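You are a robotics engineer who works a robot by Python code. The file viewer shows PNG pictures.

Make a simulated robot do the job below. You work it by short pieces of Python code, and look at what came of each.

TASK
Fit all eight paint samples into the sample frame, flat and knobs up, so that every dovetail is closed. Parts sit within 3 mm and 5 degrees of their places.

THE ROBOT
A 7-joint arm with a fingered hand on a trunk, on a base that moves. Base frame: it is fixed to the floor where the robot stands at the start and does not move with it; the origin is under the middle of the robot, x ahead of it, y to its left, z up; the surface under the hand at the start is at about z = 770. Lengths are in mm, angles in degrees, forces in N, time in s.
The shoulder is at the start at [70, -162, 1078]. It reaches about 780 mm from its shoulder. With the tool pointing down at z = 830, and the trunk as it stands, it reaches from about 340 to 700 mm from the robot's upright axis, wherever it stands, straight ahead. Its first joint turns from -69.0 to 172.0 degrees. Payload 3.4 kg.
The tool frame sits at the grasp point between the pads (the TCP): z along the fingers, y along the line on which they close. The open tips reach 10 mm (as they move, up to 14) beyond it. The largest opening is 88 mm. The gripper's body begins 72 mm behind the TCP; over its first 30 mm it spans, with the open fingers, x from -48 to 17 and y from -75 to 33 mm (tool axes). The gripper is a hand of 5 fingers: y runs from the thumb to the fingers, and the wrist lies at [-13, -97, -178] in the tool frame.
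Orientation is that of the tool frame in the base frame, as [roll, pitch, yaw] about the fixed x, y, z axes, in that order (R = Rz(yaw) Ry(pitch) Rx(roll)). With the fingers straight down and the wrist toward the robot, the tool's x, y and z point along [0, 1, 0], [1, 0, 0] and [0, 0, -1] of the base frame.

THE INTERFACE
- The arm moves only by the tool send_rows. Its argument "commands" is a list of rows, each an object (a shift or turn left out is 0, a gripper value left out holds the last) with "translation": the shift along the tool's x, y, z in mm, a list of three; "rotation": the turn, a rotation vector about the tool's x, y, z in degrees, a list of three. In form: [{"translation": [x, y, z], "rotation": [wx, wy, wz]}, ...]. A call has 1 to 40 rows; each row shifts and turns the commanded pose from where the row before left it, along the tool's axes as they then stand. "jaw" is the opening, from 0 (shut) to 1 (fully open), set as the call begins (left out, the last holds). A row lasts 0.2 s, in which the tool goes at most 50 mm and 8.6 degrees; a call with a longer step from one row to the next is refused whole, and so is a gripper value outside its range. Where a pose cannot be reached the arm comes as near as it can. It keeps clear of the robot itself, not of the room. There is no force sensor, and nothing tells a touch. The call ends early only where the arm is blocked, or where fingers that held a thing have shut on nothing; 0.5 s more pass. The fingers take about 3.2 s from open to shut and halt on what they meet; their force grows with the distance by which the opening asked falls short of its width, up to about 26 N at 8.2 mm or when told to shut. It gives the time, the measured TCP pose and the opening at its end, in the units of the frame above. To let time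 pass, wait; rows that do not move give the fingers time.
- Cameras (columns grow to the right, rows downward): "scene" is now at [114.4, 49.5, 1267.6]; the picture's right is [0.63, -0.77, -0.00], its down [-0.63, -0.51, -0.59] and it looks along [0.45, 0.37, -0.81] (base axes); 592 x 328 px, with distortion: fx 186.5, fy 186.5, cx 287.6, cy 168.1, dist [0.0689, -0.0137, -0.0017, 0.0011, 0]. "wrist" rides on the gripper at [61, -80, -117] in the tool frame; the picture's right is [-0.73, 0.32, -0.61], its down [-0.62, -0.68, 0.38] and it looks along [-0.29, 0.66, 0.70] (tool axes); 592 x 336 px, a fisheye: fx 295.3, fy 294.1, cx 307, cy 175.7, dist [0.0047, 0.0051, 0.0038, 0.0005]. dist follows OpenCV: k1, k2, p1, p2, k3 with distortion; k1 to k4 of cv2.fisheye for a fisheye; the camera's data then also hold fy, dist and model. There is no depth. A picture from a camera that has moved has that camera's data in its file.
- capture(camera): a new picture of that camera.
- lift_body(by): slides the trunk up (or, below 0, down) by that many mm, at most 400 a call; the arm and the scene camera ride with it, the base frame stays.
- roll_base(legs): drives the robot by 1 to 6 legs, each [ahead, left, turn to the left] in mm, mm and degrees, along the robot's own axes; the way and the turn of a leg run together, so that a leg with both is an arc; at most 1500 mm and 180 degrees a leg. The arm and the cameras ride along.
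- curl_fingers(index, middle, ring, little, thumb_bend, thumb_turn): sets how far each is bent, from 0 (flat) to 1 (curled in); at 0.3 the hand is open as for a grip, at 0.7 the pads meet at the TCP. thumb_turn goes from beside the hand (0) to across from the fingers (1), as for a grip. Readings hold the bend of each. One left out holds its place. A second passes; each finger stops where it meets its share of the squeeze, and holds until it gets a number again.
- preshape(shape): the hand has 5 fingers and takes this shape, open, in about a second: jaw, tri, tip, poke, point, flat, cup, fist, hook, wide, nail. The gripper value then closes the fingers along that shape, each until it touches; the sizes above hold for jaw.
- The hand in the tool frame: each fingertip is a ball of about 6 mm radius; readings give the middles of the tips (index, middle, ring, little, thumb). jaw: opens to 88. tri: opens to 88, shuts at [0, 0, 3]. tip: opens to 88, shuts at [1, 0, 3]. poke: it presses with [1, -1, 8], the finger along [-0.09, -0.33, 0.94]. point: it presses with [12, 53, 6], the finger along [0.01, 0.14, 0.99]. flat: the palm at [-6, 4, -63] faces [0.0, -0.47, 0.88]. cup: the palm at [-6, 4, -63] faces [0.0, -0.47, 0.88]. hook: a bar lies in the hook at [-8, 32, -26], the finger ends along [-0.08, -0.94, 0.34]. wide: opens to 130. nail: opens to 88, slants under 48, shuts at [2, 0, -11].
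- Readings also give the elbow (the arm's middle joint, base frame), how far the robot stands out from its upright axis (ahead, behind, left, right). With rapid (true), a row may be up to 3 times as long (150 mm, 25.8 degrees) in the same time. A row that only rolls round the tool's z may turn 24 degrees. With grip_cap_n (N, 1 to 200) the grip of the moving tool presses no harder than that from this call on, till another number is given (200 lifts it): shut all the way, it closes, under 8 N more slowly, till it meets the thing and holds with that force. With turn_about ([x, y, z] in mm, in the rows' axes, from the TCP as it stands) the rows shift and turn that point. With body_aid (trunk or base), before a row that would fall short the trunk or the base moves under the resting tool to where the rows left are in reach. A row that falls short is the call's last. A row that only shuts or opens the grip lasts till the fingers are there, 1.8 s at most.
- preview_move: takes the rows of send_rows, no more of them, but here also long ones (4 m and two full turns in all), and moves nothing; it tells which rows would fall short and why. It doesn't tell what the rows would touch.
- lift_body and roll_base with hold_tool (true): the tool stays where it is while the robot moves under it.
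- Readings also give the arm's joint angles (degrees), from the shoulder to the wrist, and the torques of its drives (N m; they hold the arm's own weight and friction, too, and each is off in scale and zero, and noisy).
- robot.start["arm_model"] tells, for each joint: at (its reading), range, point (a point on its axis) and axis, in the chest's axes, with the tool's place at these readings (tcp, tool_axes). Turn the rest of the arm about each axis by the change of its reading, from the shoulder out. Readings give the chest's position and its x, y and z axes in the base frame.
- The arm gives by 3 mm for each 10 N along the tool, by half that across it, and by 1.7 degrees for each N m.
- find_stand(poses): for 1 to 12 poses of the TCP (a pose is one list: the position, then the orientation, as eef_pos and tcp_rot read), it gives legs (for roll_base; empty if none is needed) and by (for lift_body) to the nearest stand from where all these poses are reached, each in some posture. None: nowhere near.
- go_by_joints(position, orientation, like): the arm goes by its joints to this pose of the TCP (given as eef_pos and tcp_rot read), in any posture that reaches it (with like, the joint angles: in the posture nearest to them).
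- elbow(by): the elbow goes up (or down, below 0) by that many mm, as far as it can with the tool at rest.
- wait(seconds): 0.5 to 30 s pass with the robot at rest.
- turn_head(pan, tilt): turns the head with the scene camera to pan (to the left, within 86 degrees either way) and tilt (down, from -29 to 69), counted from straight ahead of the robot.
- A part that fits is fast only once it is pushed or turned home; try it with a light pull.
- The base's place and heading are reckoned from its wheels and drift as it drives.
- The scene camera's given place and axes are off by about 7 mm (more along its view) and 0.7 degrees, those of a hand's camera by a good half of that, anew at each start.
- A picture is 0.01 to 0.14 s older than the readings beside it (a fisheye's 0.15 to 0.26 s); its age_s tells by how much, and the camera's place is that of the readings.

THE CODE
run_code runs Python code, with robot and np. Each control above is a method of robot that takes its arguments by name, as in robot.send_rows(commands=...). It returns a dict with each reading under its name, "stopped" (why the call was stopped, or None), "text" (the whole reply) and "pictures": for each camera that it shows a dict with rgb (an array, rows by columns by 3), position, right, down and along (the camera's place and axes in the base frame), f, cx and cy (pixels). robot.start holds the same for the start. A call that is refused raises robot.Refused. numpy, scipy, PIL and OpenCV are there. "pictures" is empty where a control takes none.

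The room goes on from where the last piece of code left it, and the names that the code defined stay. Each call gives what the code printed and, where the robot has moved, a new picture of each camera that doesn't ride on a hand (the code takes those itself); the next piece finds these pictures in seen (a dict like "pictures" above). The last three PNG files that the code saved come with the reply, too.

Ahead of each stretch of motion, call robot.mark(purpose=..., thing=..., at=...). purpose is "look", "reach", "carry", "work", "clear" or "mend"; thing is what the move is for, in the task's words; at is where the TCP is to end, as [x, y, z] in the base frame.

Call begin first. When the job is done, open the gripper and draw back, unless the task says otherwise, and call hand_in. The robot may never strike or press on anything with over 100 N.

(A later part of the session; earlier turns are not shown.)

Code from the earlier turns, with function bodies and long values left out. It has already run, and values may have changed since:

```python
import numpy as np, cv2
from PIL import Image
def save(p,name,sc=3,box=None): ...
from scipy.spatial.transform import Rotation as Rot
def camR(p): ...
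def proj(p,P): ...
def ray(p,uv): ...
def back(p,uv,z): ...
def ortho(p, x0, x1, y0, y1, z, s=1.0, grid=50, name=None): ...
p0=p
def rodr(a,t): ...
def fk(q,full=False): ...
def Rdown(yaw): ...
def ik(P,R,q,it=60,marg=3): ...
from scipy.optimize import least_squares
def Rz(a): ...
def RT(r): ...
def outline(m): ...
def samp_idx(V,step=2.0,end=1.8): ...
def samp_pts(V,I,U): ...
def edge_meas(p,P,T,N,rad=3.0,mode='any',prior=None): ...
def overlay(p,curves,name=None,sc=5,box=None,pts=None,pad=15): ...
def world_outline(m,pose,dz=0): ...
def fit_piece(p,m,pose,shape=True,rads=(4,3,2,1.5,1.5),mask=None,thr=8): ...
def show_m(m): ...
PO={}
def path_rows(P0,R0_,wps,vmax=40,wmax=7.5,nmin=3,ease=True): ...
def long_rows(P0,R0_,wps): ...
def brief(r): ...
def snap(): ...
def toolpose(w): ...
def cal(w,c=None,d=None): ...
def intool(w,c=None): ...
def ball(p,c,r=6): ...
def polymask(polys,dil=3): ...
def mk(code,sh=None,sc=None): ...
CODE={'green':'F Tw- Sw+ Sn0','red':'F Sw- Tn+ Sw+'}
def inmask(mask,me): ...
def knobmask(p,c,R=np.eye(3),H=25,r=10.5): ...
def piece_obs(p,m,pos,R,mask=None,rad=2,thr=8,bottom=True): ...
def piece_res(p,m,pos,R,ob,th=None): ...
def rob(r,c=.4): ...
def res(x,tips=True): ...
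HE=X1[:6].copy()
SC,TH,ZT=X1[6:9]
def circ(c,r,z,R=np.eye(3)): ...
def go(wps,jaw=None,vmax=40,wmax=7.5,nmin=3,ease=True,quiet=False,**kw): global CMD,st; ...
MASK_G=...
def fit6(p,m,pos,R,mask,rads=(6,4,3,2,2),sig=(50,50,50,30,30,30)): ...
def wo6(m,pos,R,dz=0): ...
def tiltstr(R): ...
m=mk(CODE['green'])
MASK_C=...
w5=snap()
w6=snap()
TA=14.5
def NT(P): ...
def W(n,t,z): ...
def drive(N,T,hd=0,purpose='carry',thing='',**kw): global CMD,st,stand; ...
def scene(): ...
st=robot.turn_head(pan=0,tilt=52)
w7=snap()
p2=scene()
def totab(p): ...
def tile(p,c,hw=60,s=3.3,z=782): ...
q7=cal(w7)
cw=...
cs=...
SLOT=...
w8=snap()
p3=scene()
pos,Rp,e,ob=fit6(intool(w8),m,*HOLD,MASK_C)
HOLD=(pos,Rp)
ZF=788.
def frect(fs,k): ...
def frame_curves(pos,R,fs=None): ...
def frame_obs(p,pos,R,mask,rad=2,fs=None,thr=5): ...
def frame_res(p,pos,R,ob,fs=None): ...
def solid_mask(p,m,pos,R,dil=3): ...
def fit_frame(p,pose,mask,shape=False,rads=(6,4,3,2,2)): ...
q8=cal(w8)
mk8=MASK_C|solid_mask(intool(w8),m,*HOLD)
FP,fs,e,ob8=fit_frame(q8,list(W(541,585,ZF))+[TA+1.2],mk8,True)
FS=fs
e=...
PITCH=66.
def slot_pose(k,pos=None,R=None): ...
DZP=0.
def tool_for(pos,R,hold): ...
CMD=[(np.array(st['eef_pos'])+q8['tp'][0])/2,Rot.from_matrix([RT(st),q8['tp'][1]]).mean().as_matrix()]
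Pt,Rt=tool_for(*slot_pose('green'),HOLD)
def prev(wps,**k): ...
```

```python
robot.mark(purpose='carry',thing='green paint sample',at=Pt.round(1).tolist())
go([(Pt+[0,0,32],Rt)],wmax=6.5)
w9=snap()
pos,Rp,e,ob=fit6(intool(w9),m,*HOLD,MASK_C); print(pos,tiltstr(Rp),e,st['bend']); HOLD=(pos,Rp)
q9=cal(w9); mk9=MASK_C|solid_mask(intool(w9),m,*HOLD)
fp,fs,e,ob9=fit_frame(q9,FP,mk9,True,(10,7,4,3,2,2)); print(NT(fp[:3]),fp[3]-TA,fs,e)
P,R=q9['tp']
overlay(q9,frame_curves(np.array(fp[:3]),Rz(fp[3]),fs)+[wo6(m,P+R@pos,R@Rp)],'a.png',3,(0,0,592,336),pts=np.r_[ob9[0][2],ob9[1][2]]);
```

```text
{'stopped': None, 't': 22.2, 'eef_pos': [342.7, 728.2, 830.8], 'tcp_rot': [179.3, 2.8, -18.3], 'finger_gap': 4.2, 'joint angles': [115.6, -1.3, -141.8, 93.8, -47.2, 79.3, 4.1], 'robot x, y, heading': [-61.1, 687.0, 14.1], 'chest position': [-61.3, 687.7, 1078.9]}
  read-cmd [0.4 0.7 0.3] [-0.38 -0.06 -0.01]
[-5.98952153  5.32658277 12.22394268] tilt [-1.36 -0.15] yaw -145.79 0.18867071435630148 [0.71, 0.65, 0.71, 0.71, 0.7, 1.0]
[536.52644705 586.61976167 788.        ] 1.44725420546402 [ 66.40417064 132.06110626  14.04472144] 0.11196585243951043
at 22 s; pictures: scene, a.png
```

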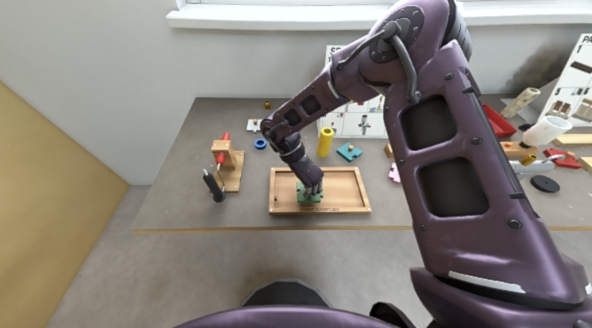

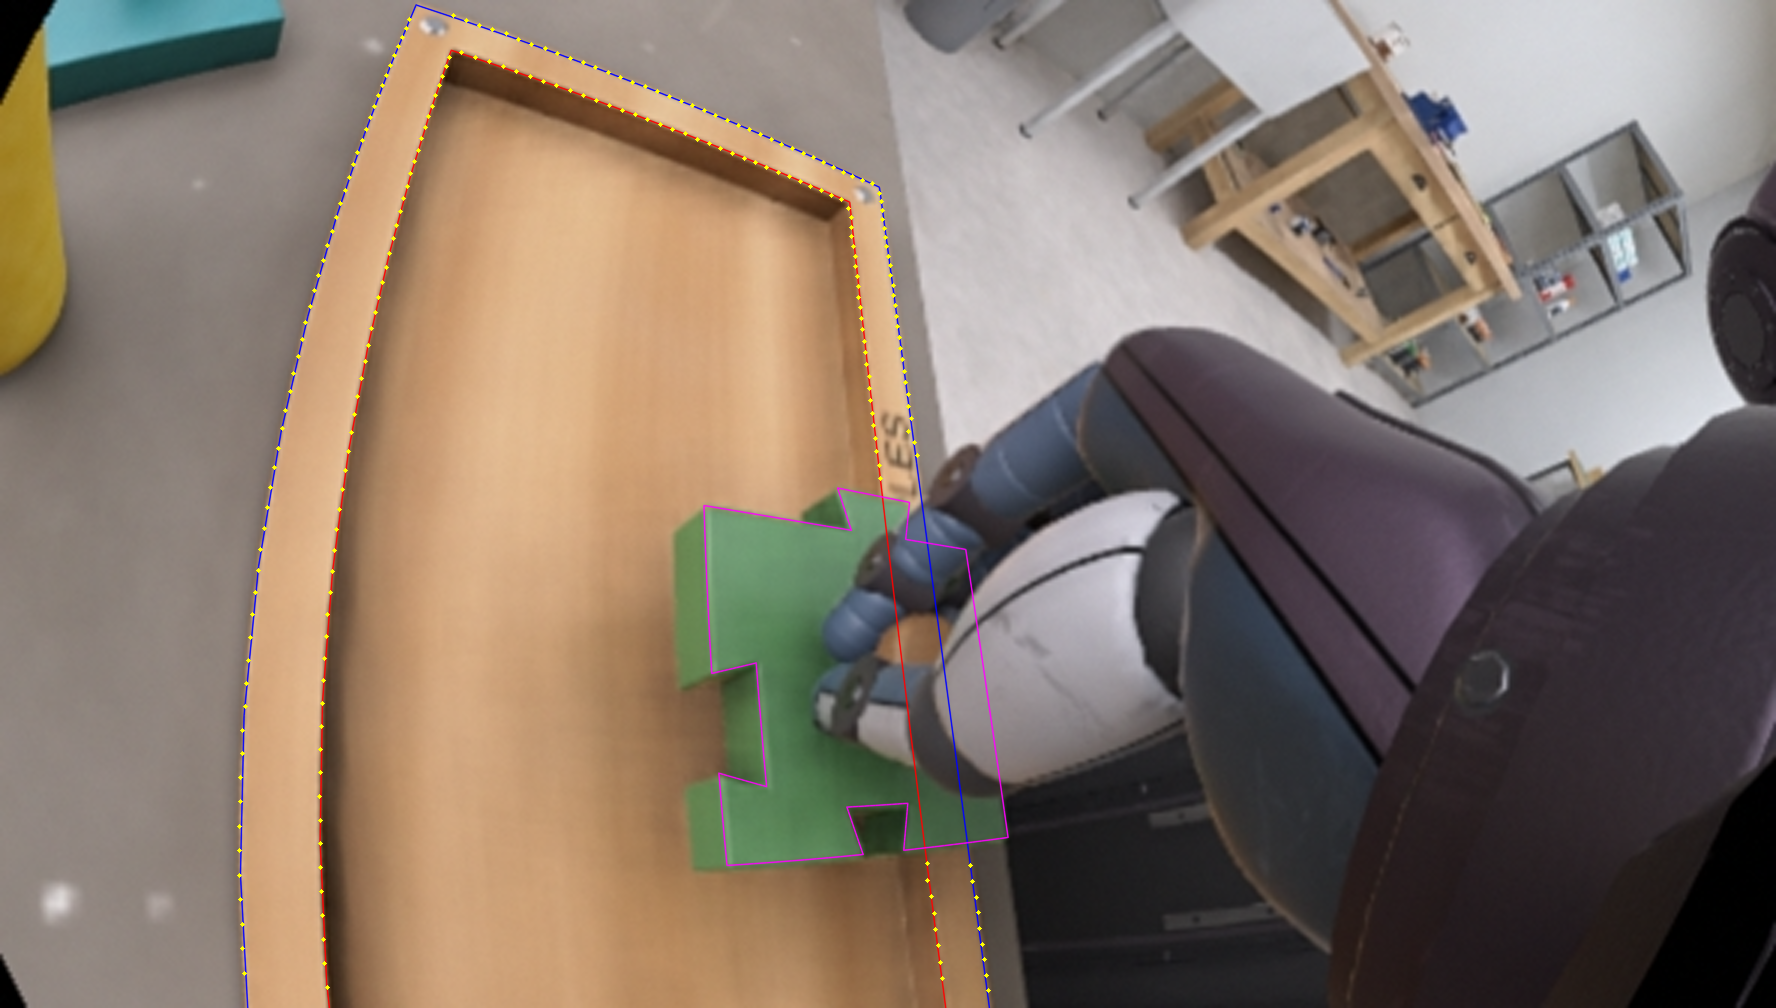

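```python
def blob(p,uv,r=6):
    g=p['rgb'].astype(float).mean(2); u,v=uv
    for _ in range(3):
        iu,iv=int(round(u)),int(round(v)); a=g[iv-r:iv+r+1,iu-r:iu+r+1]; a=a-np.median(np.r_[a[0],a[-1],a[:,0],a[:,-1]]); a=np.maximum(a-.3*a.max(),0)
        yy,xx=np.mgrid[-r:r+1,-r:r+1]; u=iu+(a*xx).sum()/a.sum(); v=iv+(a*yy).sum()/a.sum()
    return np.array([u,v])
sp8=[blob(w8,proj(q8,W(a,b,784)),r) for a,b,r in ((648,662,5),(630,661,4),(653,514,3))]
sp9=[blob(w9,np.array(u)/3,r) for u,r in (((58,900),10),((158,906),8),((198,184),5))]
print(sp8,sp9)
po8={k:piece_obs(q8,mk(CODE[k]),np.array(PO[k][:3]),Rz(PO[k][3]),mk8) for k in ('blue','white')}
def res(x):
    he=x[:6]; f=x[6:10]; fs=x[10:13]; d=x[13:25].reshape(2,6); zt=x[25]; sp=x[26:32].reshape(3,2); sc=x[32]; pb=x[33:36]
    c8,c9=cal(w8,he,d[0]),cal(w9,he,d[1]); S=np.c_[sp,np.full(3,zt)]
    return np.r_[rob(frame_res(c8,f[:3],Rz(f[3]),ob8,fs))/.6,rob(frame_res(c9,f[:3],Rz(f[3]),ob9,fs))/.6,
      ((proj(c8,S)-sp8)/.25).ravel(),((proj(c9,S)-sp9)/.3).ravel(),rob(piece_res(c8,mk(CODE['blue'],sc=sc),np.r_[pb[:2],zt+14],Rz(pb[2]),po8['blue']))/.6,
      (he-HE)/[1,1.2,1.4,.13,.16,.3],(d/[1,1,1,.2,.2,.2]).ravel(),(zt-768)/2]
x0=np.r_[HE,FP,FS,np.zeros(12),768,back(q8,sp8,768)[:,:2].ravel(),SC,PO['blue'][:2],PO['blue'][3]]
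o=least_squares(res,x0,x_scale='jac'); sd=np.sqrt(np.diag(np.linalg.inv(o.jac.T@o.jac))); print(o.cost); print(o.x.round(3)); print(sd.round(2)); X2=o.x
c9=cal(w9,X2[:6],X2[19:25]); Rf=Rz(X2[9]); fs=X2[10:13]
for dep in (10,12,14):
    P_=np.c_[np.linspace(-55,45,12),np.full(12,-fs[1]),np.full(12,-dep)]@Rf.T+X2[6:9]
    me,n,g=edge_meas(c9,P_,np.tile(Rf[:,0],(12,1)),np.tile(Rf[:,1],(12,1)),3,'bright')
    a=((me-proj(c9,P_))*n).sum(1)/((proj(c9,P_-[0,0,1])-proj(c9,P_))*n).sum(1); print(dep,(dep+a).round(1))
```

```text
[array([105.29326047, 190.96721311]), array([105.39687963, 206.44015488]), array([220.06516937, 197.74337261])] [array([ 18.88026608, 299.87804878]), array([ 52.37453335, 301.13772576]), array([65.66732976, 60.91874522])]
16.55605248235598
[ -4.932  -0.559  -6.058   0.54   -0.358  -0.013 374.325 703.959 788.585  15.991  65.796 131.602  13.901  -0.634   0.33    0.141  -0.014   0.078  -0.013
   0.634  -0.329  -0.542  -0.159   0.145   0.017 769.606 465.005 805.265 446.897 799.036 508.76  657.706   1.003 563.232 844.921 -24.462]
[0.8  0.86 1.28 0.1  0.12 0.29 1.06 1.12 1.63 0.33 0.46 0.84 0.11 0.9  0.9  0.95 0.16 0.16 0.15 0.9  0.9  0.82 0.12 0.13 0.15 1.64 1.12 1.13 1.07 1.09 1.4
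 1.44 0.01 1.63 1.54 0.41]
10 [11.7 11.7 11.5 11.5 11.5 11.5 11.6 11.4 11.4 11.5 11.4 11.4]
12 [11.7 11.8 11.5 11.6 11.6 11.5 11.6 11.4 11.4 11.5 11.4 11.4]
14 [11.7 11.9 11.4 11.5 11.5 11.5 11.6 11.4 11.4 11.4 11.4 11.3]
at 22 s; pictures: none, as the robot has not moved
```

```python
HE=X2[:6].copy(); SC=X2[32]; FS=X2[10:13].copy(); FP=list(X2[6:10]); ZF=FP[2]; ZT=X2[25]+14; TH=13.9; DZP=2.6; PITCH=65.6
def lin(w,g):
    o=dict(w); a=(w['rgb']/255.)**g; o['rgb']=a*255/(g*0.5**(g-1)); return o
for g in (1,1.6,2.2):
    print('gamma',g)
    h=(np.array([-5,4,11.]),Rot.from_euler('z',-3,degrees=True).as_matrix()@HOLD[1])
    for w in (w5,w6,w7,w8,w9):
        pos,Rp,e,ob=fit6(intool(lin(w,g)),mk(CODE['green']),*h,MASK_C); h=(pos,Rp); print(pos.round(2),tiltstr(Rp),round(e,3),len(ob[0]))
    print([round(fit_piece(cal(lin(w8,g)),mk(CODE[k]),PO[k][:2]+[ZT,PO[k][3]])[0]['h'],2) for k in ('white','blue')])
pos,Rp,e,ob=fit6(intool(w9),mk(CODE['green']),*h,MASK_C)
overlay(intool(w9),[wo6(mk(CODE['green']),pos,Rp),wo6(mk(CODE['green']),pos,Rp,-TH)],'a.png',8,pts=ob[3]);
```

```text
gamma 1
[-3.85  2.51 10.59] tilt [-3.99  1.44] yaw -142.26 0.156 102
[-3.55  2.39 10.7 ] tilt [-3.87  0.97] yaw -141.04 0.165 114
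[-4.43  2.62 11.  ] tilt [-2.45  1.02] yaw -143.39 0.172 111
[-4.45  2.87 10.33] tilt [-2.96  0.35] yaw -145.69 0.129 112
[-4.55  3.13 10.86] tilt [-1.52  0.07] yaw -146.01 0.193 100
[np.float64(32.66), np.float64(32.15)]
gamma 1.6
[-3.91  2.5  10.65] tilt [-3.89  1.57] yaw -142.32 0.152 102
[-3.66  2.41 10.82] tilt [-3.75  0.97] yaw -141.11 0.163 110
[-4.47  2.62 11.  ] tilt [-2.41  1.07] yaw -143.48 0.17 111
[-4.42  2.76 10.21] tilt [-3.05  0.58] yaw -145.72 0.135 112
[-4.51  3.07 10.8 ] tilt [-1.63  0.22] yaw -146.03 0.195 112
[np.float64(32.54), np.float64(31.98)]
gamma 2.2
[-3.96  2.48 10.69] tilt [-3.85  1.65] yaw -142.36 0.143 101
[-3.68  2.39 10.84] tilt [-3.72  1.09] yaw -141.17 0.141 110
[-4.49  2.6  10.97] tilt [-2.38  1.17] yaw -143.57 0.162 111
[-4.4   2.66 10.08] tilt [-3.15  0.73] yaw -145.73 0.12 112
[-4.46  3.   10.73] tilt [-1.79  0.35] yaw -146.02 0.2 100
[np.float64(32.44), np.float64(31.83)]
at 22 s; pictures: a.png
```

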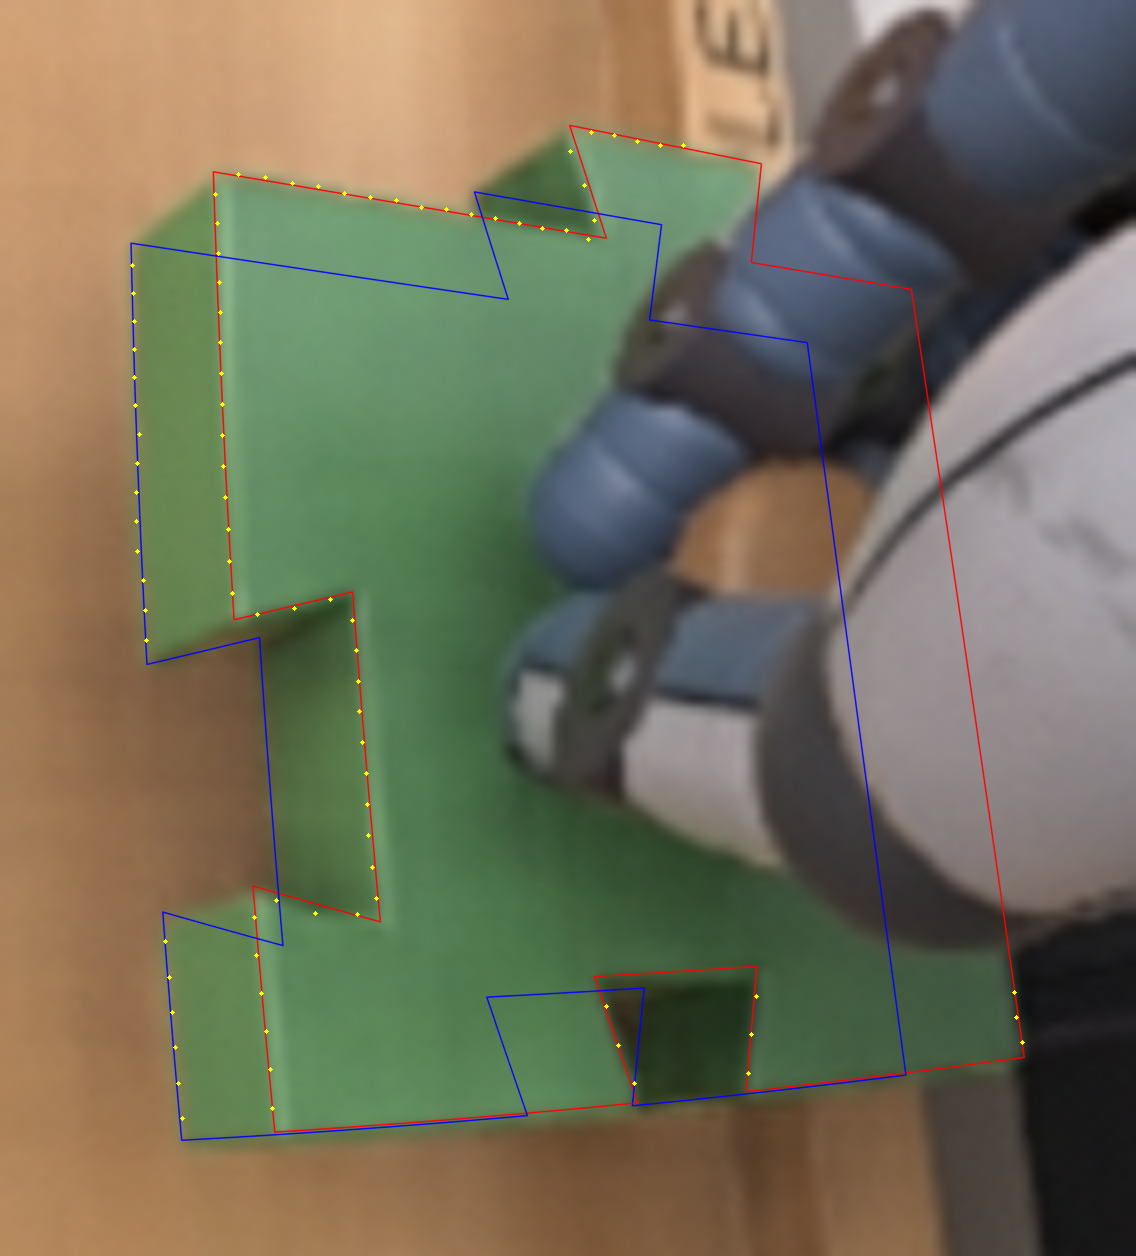

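```python
def piece_obs(p,m,pos,R,mask=None,rad=2,thr=8,bottom=True):
    V=outline(m); I,U=samp_idx(V,2.0); P,T,N=samp_pts(V,I,U); Pw=P@R.T+pos; Nw=N@R.T
    km=knobmask(p,pos,R,22,9.5); km=km if mask is None else km|mask
    me,n,g=edge_meas(p,Pw,T@R.T,Nw,rad)
    wid=((proj(p,Pw-TH*R[:,2])-proj(p,Pw))*n).sum(1)
    ok=(g>thr)&~inmask(km,me)&((wid<1.5)|(wid>2.2))&(np.hypot(me[:,0]-307,me[:,1]-176)<325)
    o=[(I[ok],U[ok],np.where((wid>0)&(wid<1.5),.5,0)[ok],me[ok],n[ok])]
    if bottom:
        outer=np.abs((P*N).sum(1))>m['h']-.5
        me,n,g=edge_meas(p,Pw-TH*R[:,2],T@R.T,Nw,rad+1,'bright')
        tm=np.zeros(p['rgb'].shape[:2],np.uint8); cv2.fillPoly(tm,[proj(p,np.c_[V,0*V[:,0]]@R.T+pos).round().astype(np.int32)],1); tm=cv2.dilate(tm,np.ones((5,5),np.uint8))>0
        ok=(g>thr)&~inmask(km|tm,me)&(wid>4)&outer
        o.append((I[ok],U[ok],np.ones(ok.sum()),me[ok],n[ok]))
    return [np.concatenate(x) for x in zip(*o)]
def fit_frame6(p,pos,R,mask,rads=(6,4,3,2,2),sig=(5,5,2,.3,.3,1)):
    x=np.zeros(6); un=lambda x:(pos+x[:3],Rot.from_rotvec(x[3:],degrees=True).as_matrix()@R)
    for rad in rads:
        ob=frame_obs(p,*un(x),mask,rad,thr=4)
        o=least_squares(lambda x:np.r_[rob(frame_res(p,*un(x),ob),max(.5,rad/4))/.6,x/np.array(sig)],x); x=o.x
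    return *un(x),np.median(np.abs(o.fun[:-6]))*.6,ob
PLACED={}   # name -> (x,y,yaw) in the frame's axes
def placed_pose(k,fpos,fR): x,y,a=PLACED[k]; return fpos+fR@np.array([x,y,DZP]),fR@Rz(a)
def frame_guess(w):
    P,R=cal(w)['tp']; return R.T@(np.array(FP[:3])-P),R.T@Rz(FP[3])
def relstr(k,hold,fr):
    d=fr[1].T@(hold[0]-fr[0])-[SLOT[k][0]*PITCH,SLOT[k][1]*PITCH,DZP]; a=Rot.from_matrix(fr[1].T@hold[1]@Rz(-SLOT[k][2])).as_rotvec(degrees=True); return d,a
def measure(w,k,name='a.png',mask=None,rads=(6,4,3,2,2),guess=None):
    global HOLD,FR
    mask=MASK_C if mask is None else mask
    m=mk(CODE[k]); q=intool(lin(w,1.5))
    pos,Rp,e,ob=fit6(q,m,*HOLD,mask); HOLD=(pos,Rp)
    g=guess or frame_guess(w); mk_=mask|solid_mask(q,m,*HOLD)
    for rd in (rads,(2,2)):
        mm=mk_.copy()
        for j in PLACED:
            if j!=k: mm|=solid_mask(q,mk(CODE[j]),*placed_pose(j,*g),0) if False else knobmask(q,*placed_pose(j,*g))
        fp,fR,e2,fob=fit_frame6(q,*g,mm,rd); g=(fp,fR)
    FR=g; d,a=relstr(k,HOLD,FR)
    print('hold',pos.round(2),tiltstr(Rp),round(e,2),'| frame',round(e2,2),'| off',d.round(2),'rot',a.round(2))
    if name: overlay(intool(w),frame_curves(*FR)+[wo6(m,*HOLD),wo6(m,*slot_pose(k,*FR))],name,3,(0,0,450,336),pts=np.r_[fob[0][2],fob[1][2]])
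    return d,a
def target(k,dz,bias=(0,0,0)):
    # tool pose (in commanded coordinates) that puts the held sample dz over its cell
    sp,sR=slot_pose(k,*FR); sp=sp+FR[1]@np.array([bias[0],bias[1],dz]); P,R=tool_for(sp,sR@Rz(bias[2]),HOLD)
    return CMD[0]+CMD[1]@P,CMD[1]@R
HOLD=(pos,Rp)
measure(w9,'green',None)
go([target('green',14.5,(.3,0,0))],vmax=8)
w10=snap(); measure(w10,'green');
```

```text
hold [-4.54  3.33 11.08] tilt [-1.33  0.33] yaw -146.15 0.19 | frame 0.1 | off [ 4.32 -0.79 28.44] rot [ 0.4   1.68 -0.33]
{'stopped': None, 't': 23.5, 'eef_pos': [338.1, 727.8, 817.7], 'tcp_rot': [179.8, 1.4, -17.7], 'finger_gap': 4.2, 'joint angles': [114.7, -2.2, -142.5, 95.7, -49.0, 76.3, 6.8], 'robot x, y, heading': [-61.1, 687.0, 14.1], 'chest position': [-61.3, 687.7, 1078.9]}
  read-cmd [0.2 0.5 1. ] [-0.42  0.18  0.24]
hold [-4.6   3.38 11.19] tilt [-1.68  0.15] yaw -145.95 0.19 | frame 0.11 | off [-0.55 -0.08 14.8 ] rot [-0.28 -0.11  0.25]
at 24 s; pictures: scene, a.png
```

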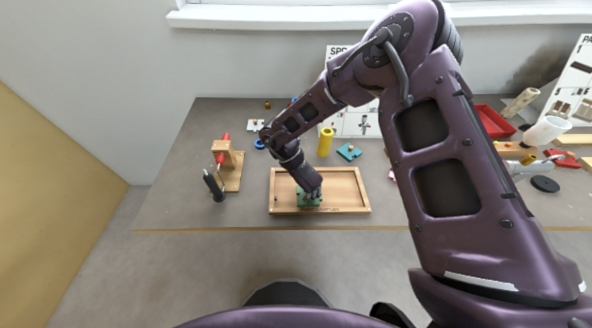

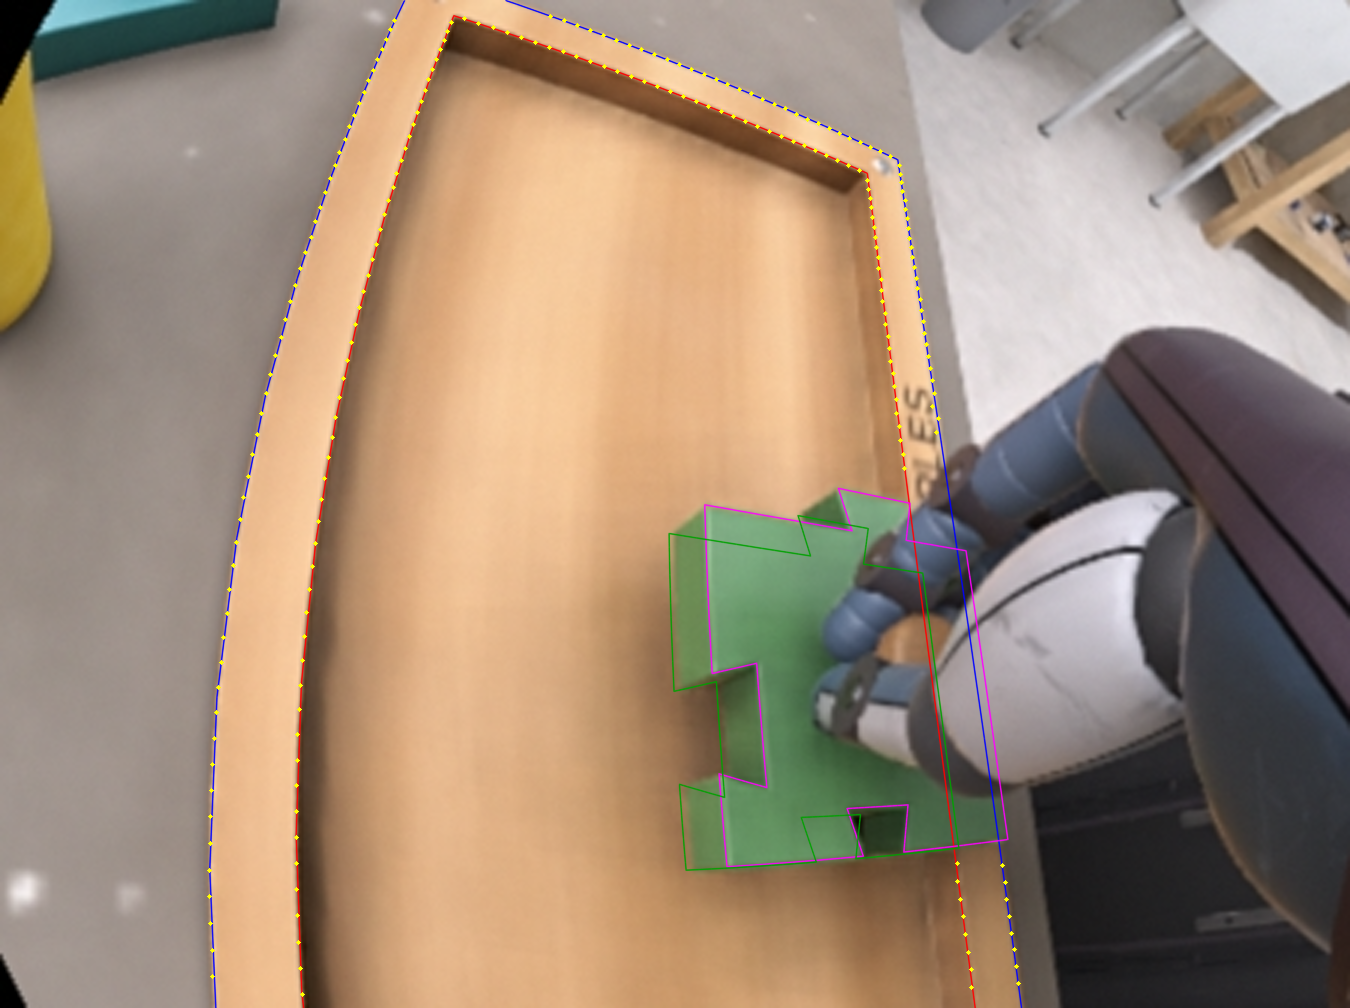

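```python
w10b=snap(); measure(w10b,'green',None)
a=target('green',12.5,(.4,0,0)); b=target('green',0.0,(.2,0,0))
go([a+(1.2,),b+(3,)],vmax=5,ease=False)
w11=snap(); measure(w11,'green');
```

```text
hold [-4.61  3.37 11.15] tilt [-1.57  0.09] yaw -145.99 0.19 | frame 0.11 | off [-0.56 -0.08 14.85] rot [-0.26  0.01  0.21]
{'stopped': None, 't': 25.0, 'eef_pos': [340.8, 730.0, 802.7], 'tcp_rot': [-179.7, 1.3, -17.9], 'finger_gap': 5.0, 'joint angles': [110.6, -0.1, -139.7, 94.5, -53.5, 77.9, 9.7], 'robot x, y, heading': [-61.1, 687.1, 14.1], 'chest position': [-61.7, 687.8, 1079.4]}
  read-cmd [2.1 2.3 0.8] [-0.23 -0.13  0.24]
hold [-5.13  3.12 10.8 ] tilt [-0.79 -0.  ] yaw -144.61 0.17 | frame 0.11 | off [1.08 1.87 0.64] rot [0.38 0.15 1.3 ]
at 25 s; pictures: scene, a.png
```

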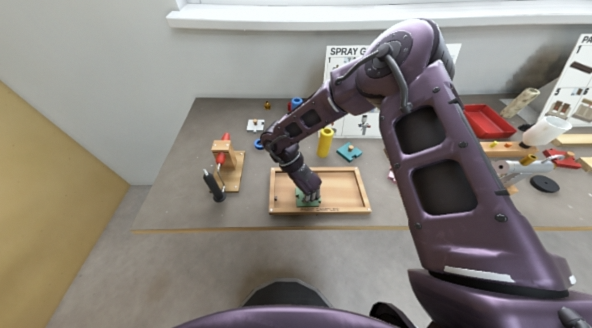

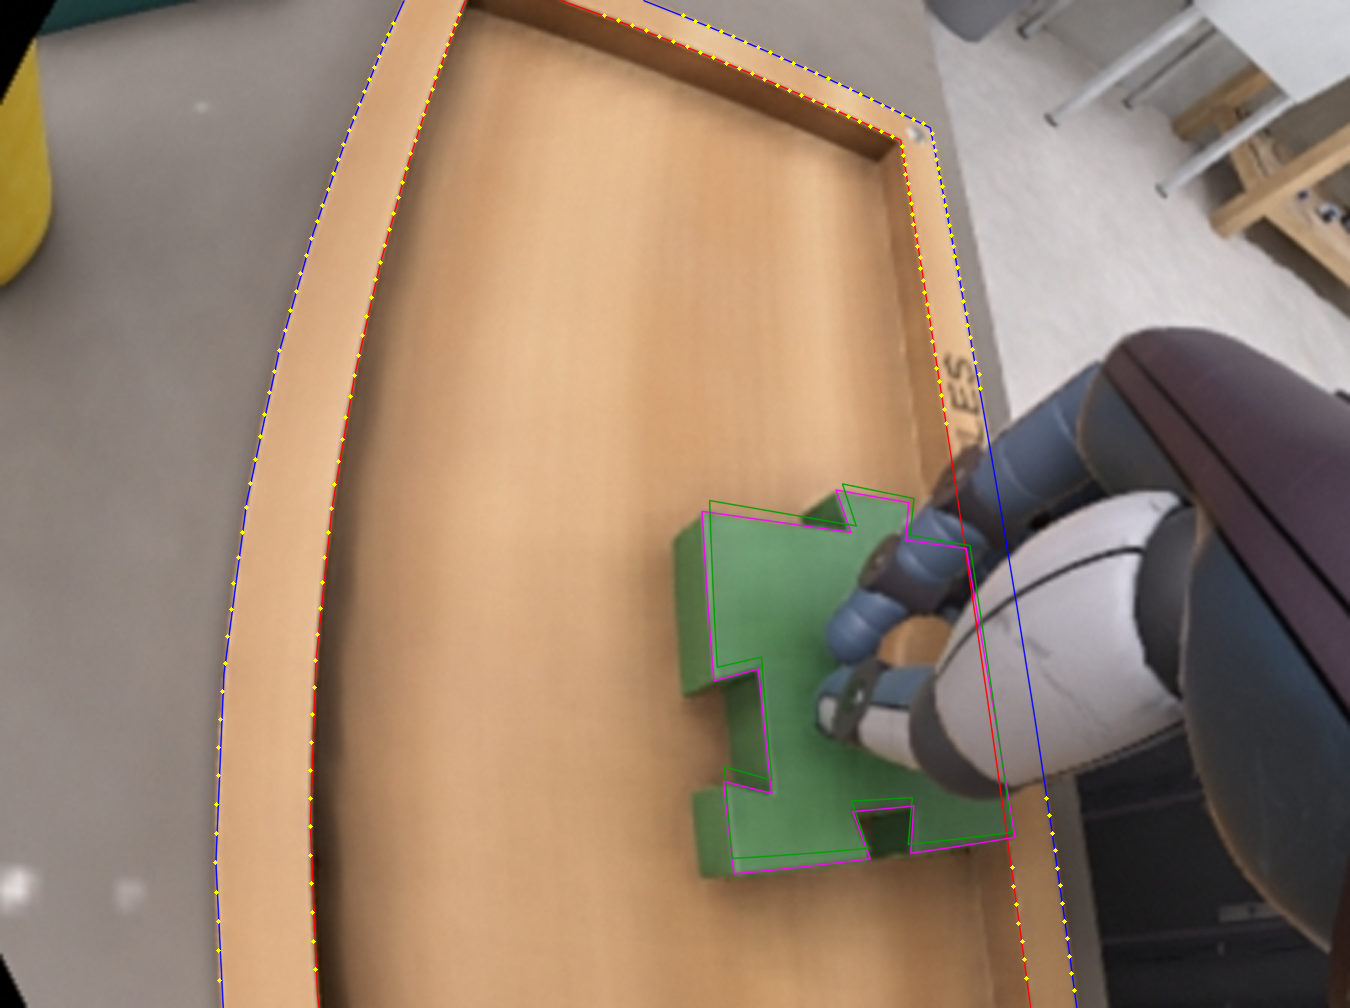

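```python
d,a=measure(snap(),'green',None)
go([target('green',d[2])],nmin=2,ease=False)
w12=snap(); measure(w12,'green');
```

```text
hold [-5.15  3.15 10.86] tilt [-0.83 -0.06] yaw -144.56 0.17 | frame 0.11 | off [1.04 1.82 0.57] rot [0.31 0.16 1.35]
{'stopped': None, 't': 25.8, 'eef_pos': [339.2, 728.1, 803.6], 'tcp_rot': [-179.9, 1.2, -19.2], 'finger_gap': 5.0, 'joint angles': [110.6, 0.1, -139.8, 94.4, -52.9, 78.0, 10.5], 'robot x, y, heading': [-61.1, 687.1, 14.1], 'chest position': [-61.5, 687.9, 1079.3]}
  read-cmd [1.  2.6 1.7] [-0.19  0.07  0.29]
hold [-4.97  3.   10.77] tilt [-1.04 -0.16] yaw -143.44 0.16 | frame 0.11 | off [0.91 1.49 0.74] rot [0.2  0.06 1.24]
at 26 s; pictures: scene, a.png
```

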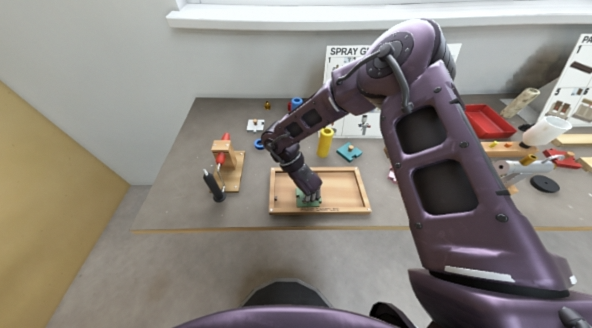

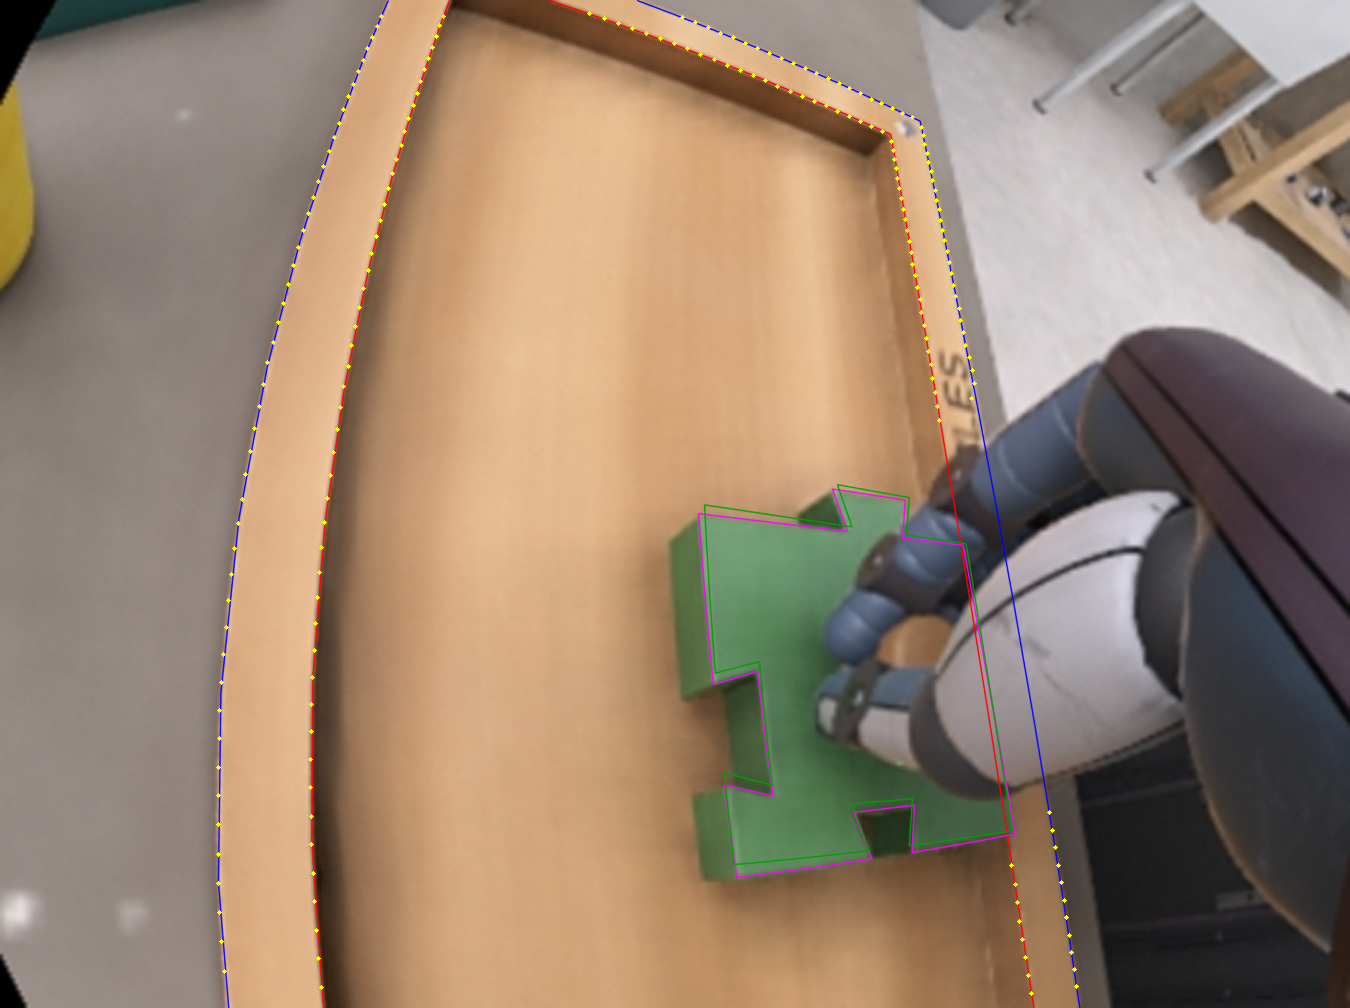

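```python
d,a=relstr('green',HOLD,FR)
go([target('green',d[2]+2.2,(d[0],d[1],0))],nmin=2,ease=False)
w13=snap(); measure(w13,'green');
```

```text
{'stopped': None, 't': 26.6, 'eef_pos': [339.7, 726.9, 803.5], 'tcp_rot': [-179.7, 1.0, -20.8], 'finger_gap': 4.5, 'joint angles': [110.8, 0.4, -139.8, 94.6, -52.4, 77.8, 11.5], 'robot x, y, heading': [-61.1, 687.0, 14.1], 'chest position': [-61.3, 687.7, 1079.3]}
  read-cmd [ 1.5  1.5 -0.6] [ 0.11 -0.07 -0.07]
hold [-4.94  3.16 11.11] tilt [-1.38  0.39] yaw -143.11 0.18 | frame 0.1 | off [-0.2  -0.42  0.98] rot [ 0.17 -0.35  0.39]
at 27 s; pictures: scene, a.png
```

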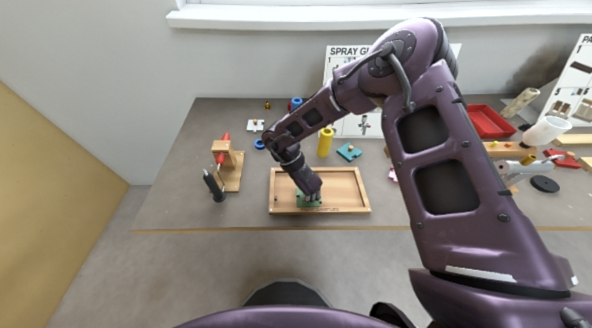

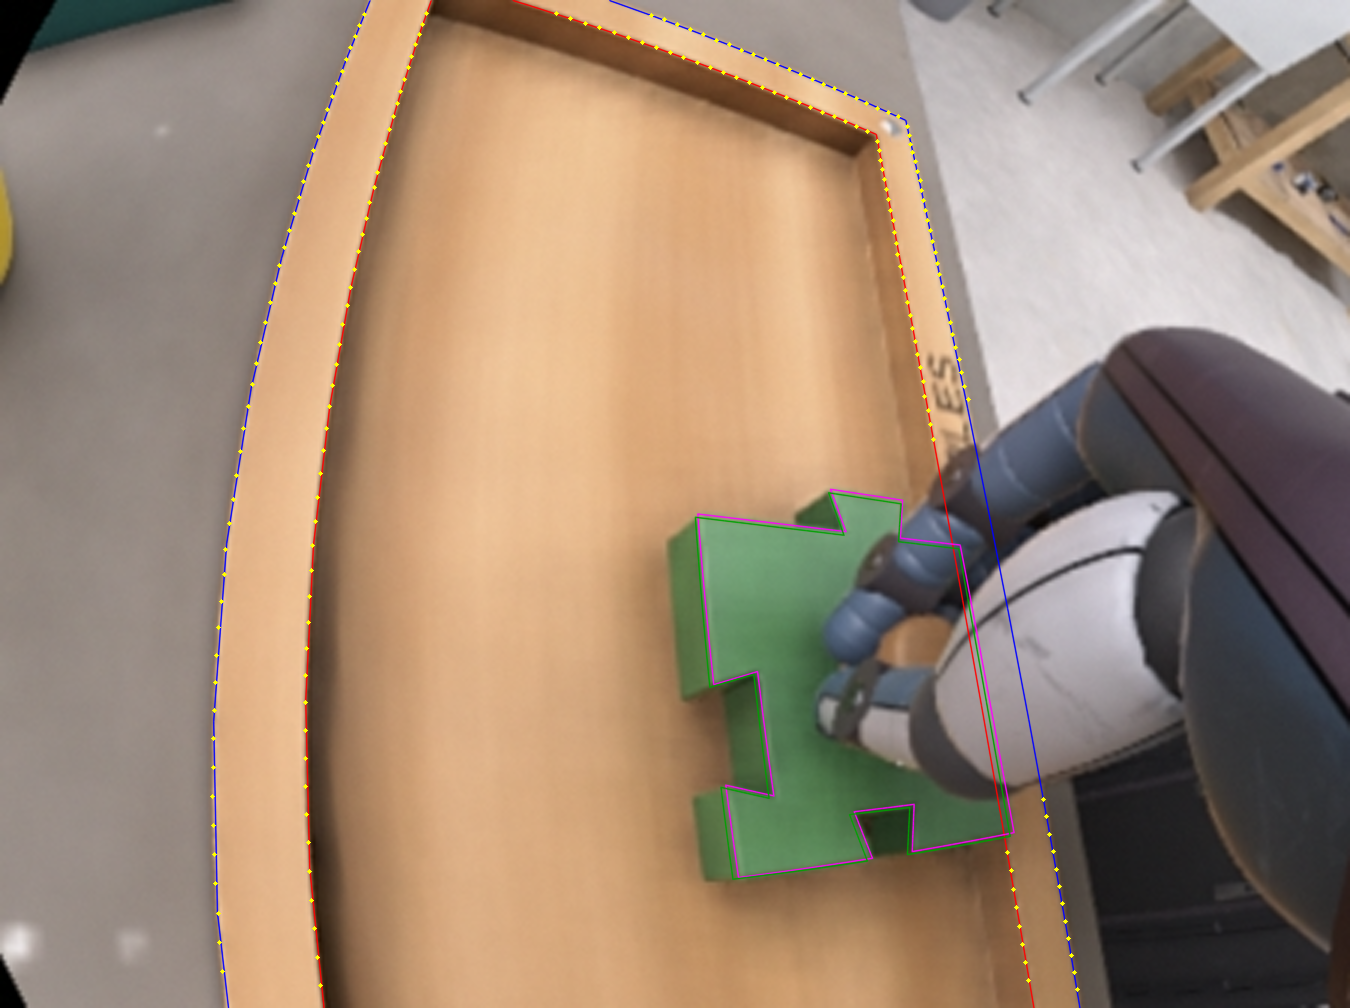

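```python
robot.mark(purpose='clear',thing='green paint sample',at=(CMD[0]+[0,0,40]).round(1).tolist())
st=robot.curl_fingers(index=.56,middle=.56,ring=.56,little=.56); print(st['t'],st['bend'],st['fingertips'])
MASK_R=MASK_C|MASK_G
w14=snap(); measure(w14,'green',mask=MASK_R);
```

```text
27.9 [0.6, 0.56, 0.58, 0.56, 0.7, 1.0] [[5.4, 19.5, 1.0], [-11.1, 21.3, 3.3], [-23.5, 19.7, 0.1], [-35.7, 22.9, -9.7], [1.3, -8.5, 3.5]]
hold [-4.92  4.25 11.65] tilt [-0.87  0.22] yaw -143.32 0.16 | frame 0.11 | off [-0.6  -0.64  0.86] rot [ 0.35 -0.25 -0.2 ]
at 28 s; pictures: scene, a.png
```

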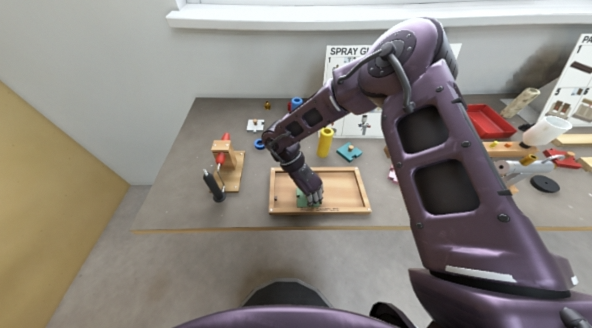

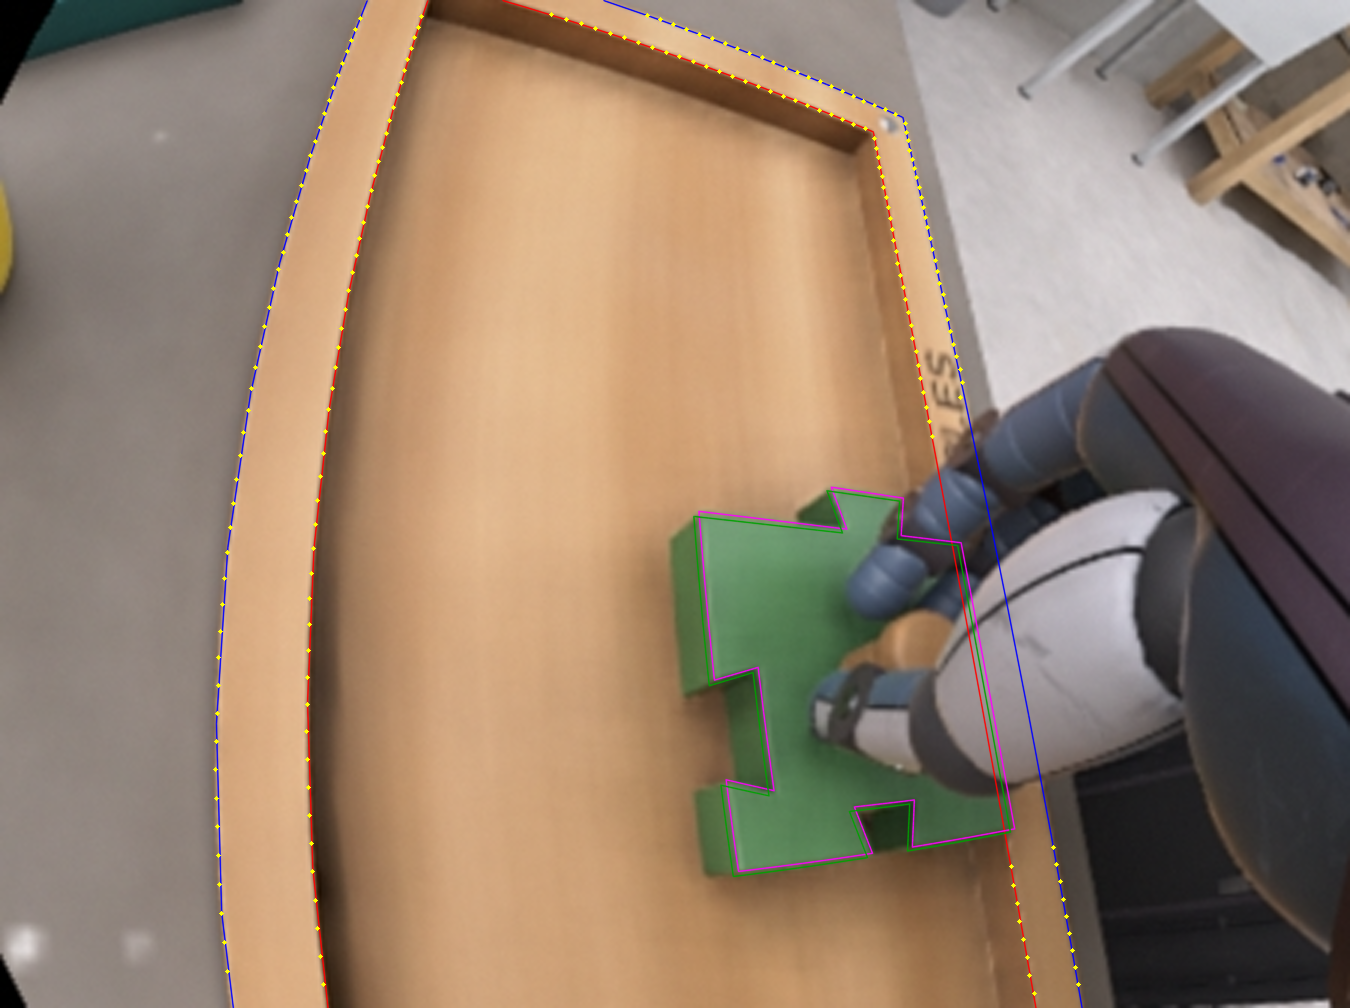

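```python
DZP=3.3; d,a=relstr('green',HOLD,FR); PLACED['green']=(SLOT['green'][0]*PITCH+d[0],SLOT['green'][1]*PITCH+d[1],180+a[2])
def tri(*obs):
    A=np.zeros((3,3));b=np.zeros(3);L=[]
    for p,uv in obs:
        v=ray(p,uv)[0]; Mx=np.eye(3)-np.outer(v,v); A+=Mx; b+=Mx@p['position']; L.append((Mx,p['position']))
    x=np.linalg.solve(A,b); return NT(x).round(0),round(max(np.linalg.norm(Mx@(x-c)) for Mx,c in L),1)
def reg(p,pts):
    # shift/turn a camera so that known table points match the present odometry
    X=np.array([q[0] for q in pts]); U=np.array([q[1] for q in pts])
    def mkc(x):
        o=dict(p); R=Rot.from_rotvec(x[3:],degrees=True).as_matrix(); o['position']=p['position']+x[:3]
        for k in ('right','down','along'): o[k]=R@p[k]
        return o
    o=least_squares(lambda x:np.r_[(proj(mkc(x),X)-U).ravel()/.6,x/[20,20,6,.7,.7,1.5]],np.zeros(6)); print(o.x.round(1),round(o.cost,1)); return mkc(o.x)
FC=frame_curves(np.array(FP[:3]),Rz(FP[3]))[1]; wh=np.r_[PO['white'][:2],ZT]; bl=np.r_[PO['blue'][:2],ZT]
z3=lambda u,v:(u/3-.33,v/3-.33); z25=lambda u,v:(u/2.5-.3,v/2.5-.3)
r3=reg(p3,[(FC[0],z3(1073,500)),(FC[1],z3(811,502)),(FC[2],z3(806,637)),(FC[3],z3(1113,634)),(wh,z3(765,373)),(bl,z3(865,417))])
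r2=reg(p2,[(FC[0],z3(745,470)),(FC[1],z3(483,470)),(FC[2],z3(417,596)),(FC[3],z3(725,594)),(wh,z3(497,346)),(bl,z3(579,391))])
r0=reg(p0,[(FC[0],z3(746,333)),(FC[1],z3(574,276)),(FC[2],z3(491,338)),(FC[3],z3(680,409)),(wh,z3(631,196)),(bl,z3(667,240))])
for n,a,b in (('rod',(135,460),(612,510)),('redend',(342,372),(678,403)),('post1',(250,405),(633,447)),('post2',(335,383),(692,422)),('nozzle',(1030,460),(1501,498)),('brass',(1082,436),(1597,470)),('hook',(1146,431),(1665,465)),('bluetop',(601,274),(889,298)),('cuptop',(1263,348),(1675,372)),('pink',(861,489),(1204,519)),('grey',(978,482),(1327,511)),('teal',(746,424),(1047,458)),('red',(1318,449),(1688,472))):
    print(n,tri((r2,z3(*a)),(r3,z3(*b))))
print('yeltop',tri((r2,z3(644,364)),(q8,z25(550,318))))
print('posterTL',tri((r2,z3(646,116)),(r0,z3(770,10))),'TR',tri((r0,z3(1086,68)),(q8,z25(1112,117))),'BR',NT(back(r3,z3(1290,415),772)))
print('needle',tri((r3,z3(1283,392)),(r0,z3(912,280))),NT(back(r3,z3(1240,441),795)))
print('yellow',tri((r3,z3(1340,375)),(r0,z3(1070,323))))
print('edge',NT(back(r3,[z3(400,688),z3(900,681),z3(1600,678)],770)))
```

```text
[-17.1  -4.7   9.2  -0.5  -0.2   0.7] 3.8
[-12.    1.4   8.5  -0.2   0.3   0.8] 4.6
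[-11.1   4.8   7.5  -0.3   0.1   0.7] 5.1
rod (array([497., 873., 929.]), np.float64(1.8))
redend (array([697., 882., 857.]), np.float64(1.2))
post1 (array([611., 901., 882.]), np.float64(2.2))
post2 (array([656., 855., 872.]), np.float64(2.1))
nozzle (array([535., 157., 904.]), np.float64(0.6))
brass (array([532., 123., 941.]), np.float64(0.9))
hook (array([538.,  70., 940.]), np.float64(0.7))
bluetop (array([874., 647., 877.]), np.float64(0.9))
cuptop (array([ 695., -106.,  902.]), np.float64(0.3))
pink (array([599., 309., 785.]), np.float64(0.8))
grey (array([614., 174., 781.]), np.float64(0.7))
teal (array([698., 455., 781.]), np.float64(4.3))
red (array([ 667., -221.,  785.]), np.float64(2.4))
yeltop (array([699., 551., 877.]), np.float64(0.5))
posterTL (array([ 935.,  555., 1029.]), np.float64(0.6)) TR (array([ 923.,  138., 1028.]), np.float64(0.4)) BR [776.83270058 134.85901485 772.        ]
needle (array([696., 240., 878.]), np.float64(0.4)) [707.97285978 234.4568085  795.        ]
yellow (array([836.,  55., 784.]), np.float64(2.4))
edge [[ 415.24146096 1086.18357837  770.        ]
 [ 420.85507878  641.53652279  770.        ]
 [ 439.19309109   24.64958816  770.        ]]
at 28 s; pictures: none, as the robot has not moved
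```

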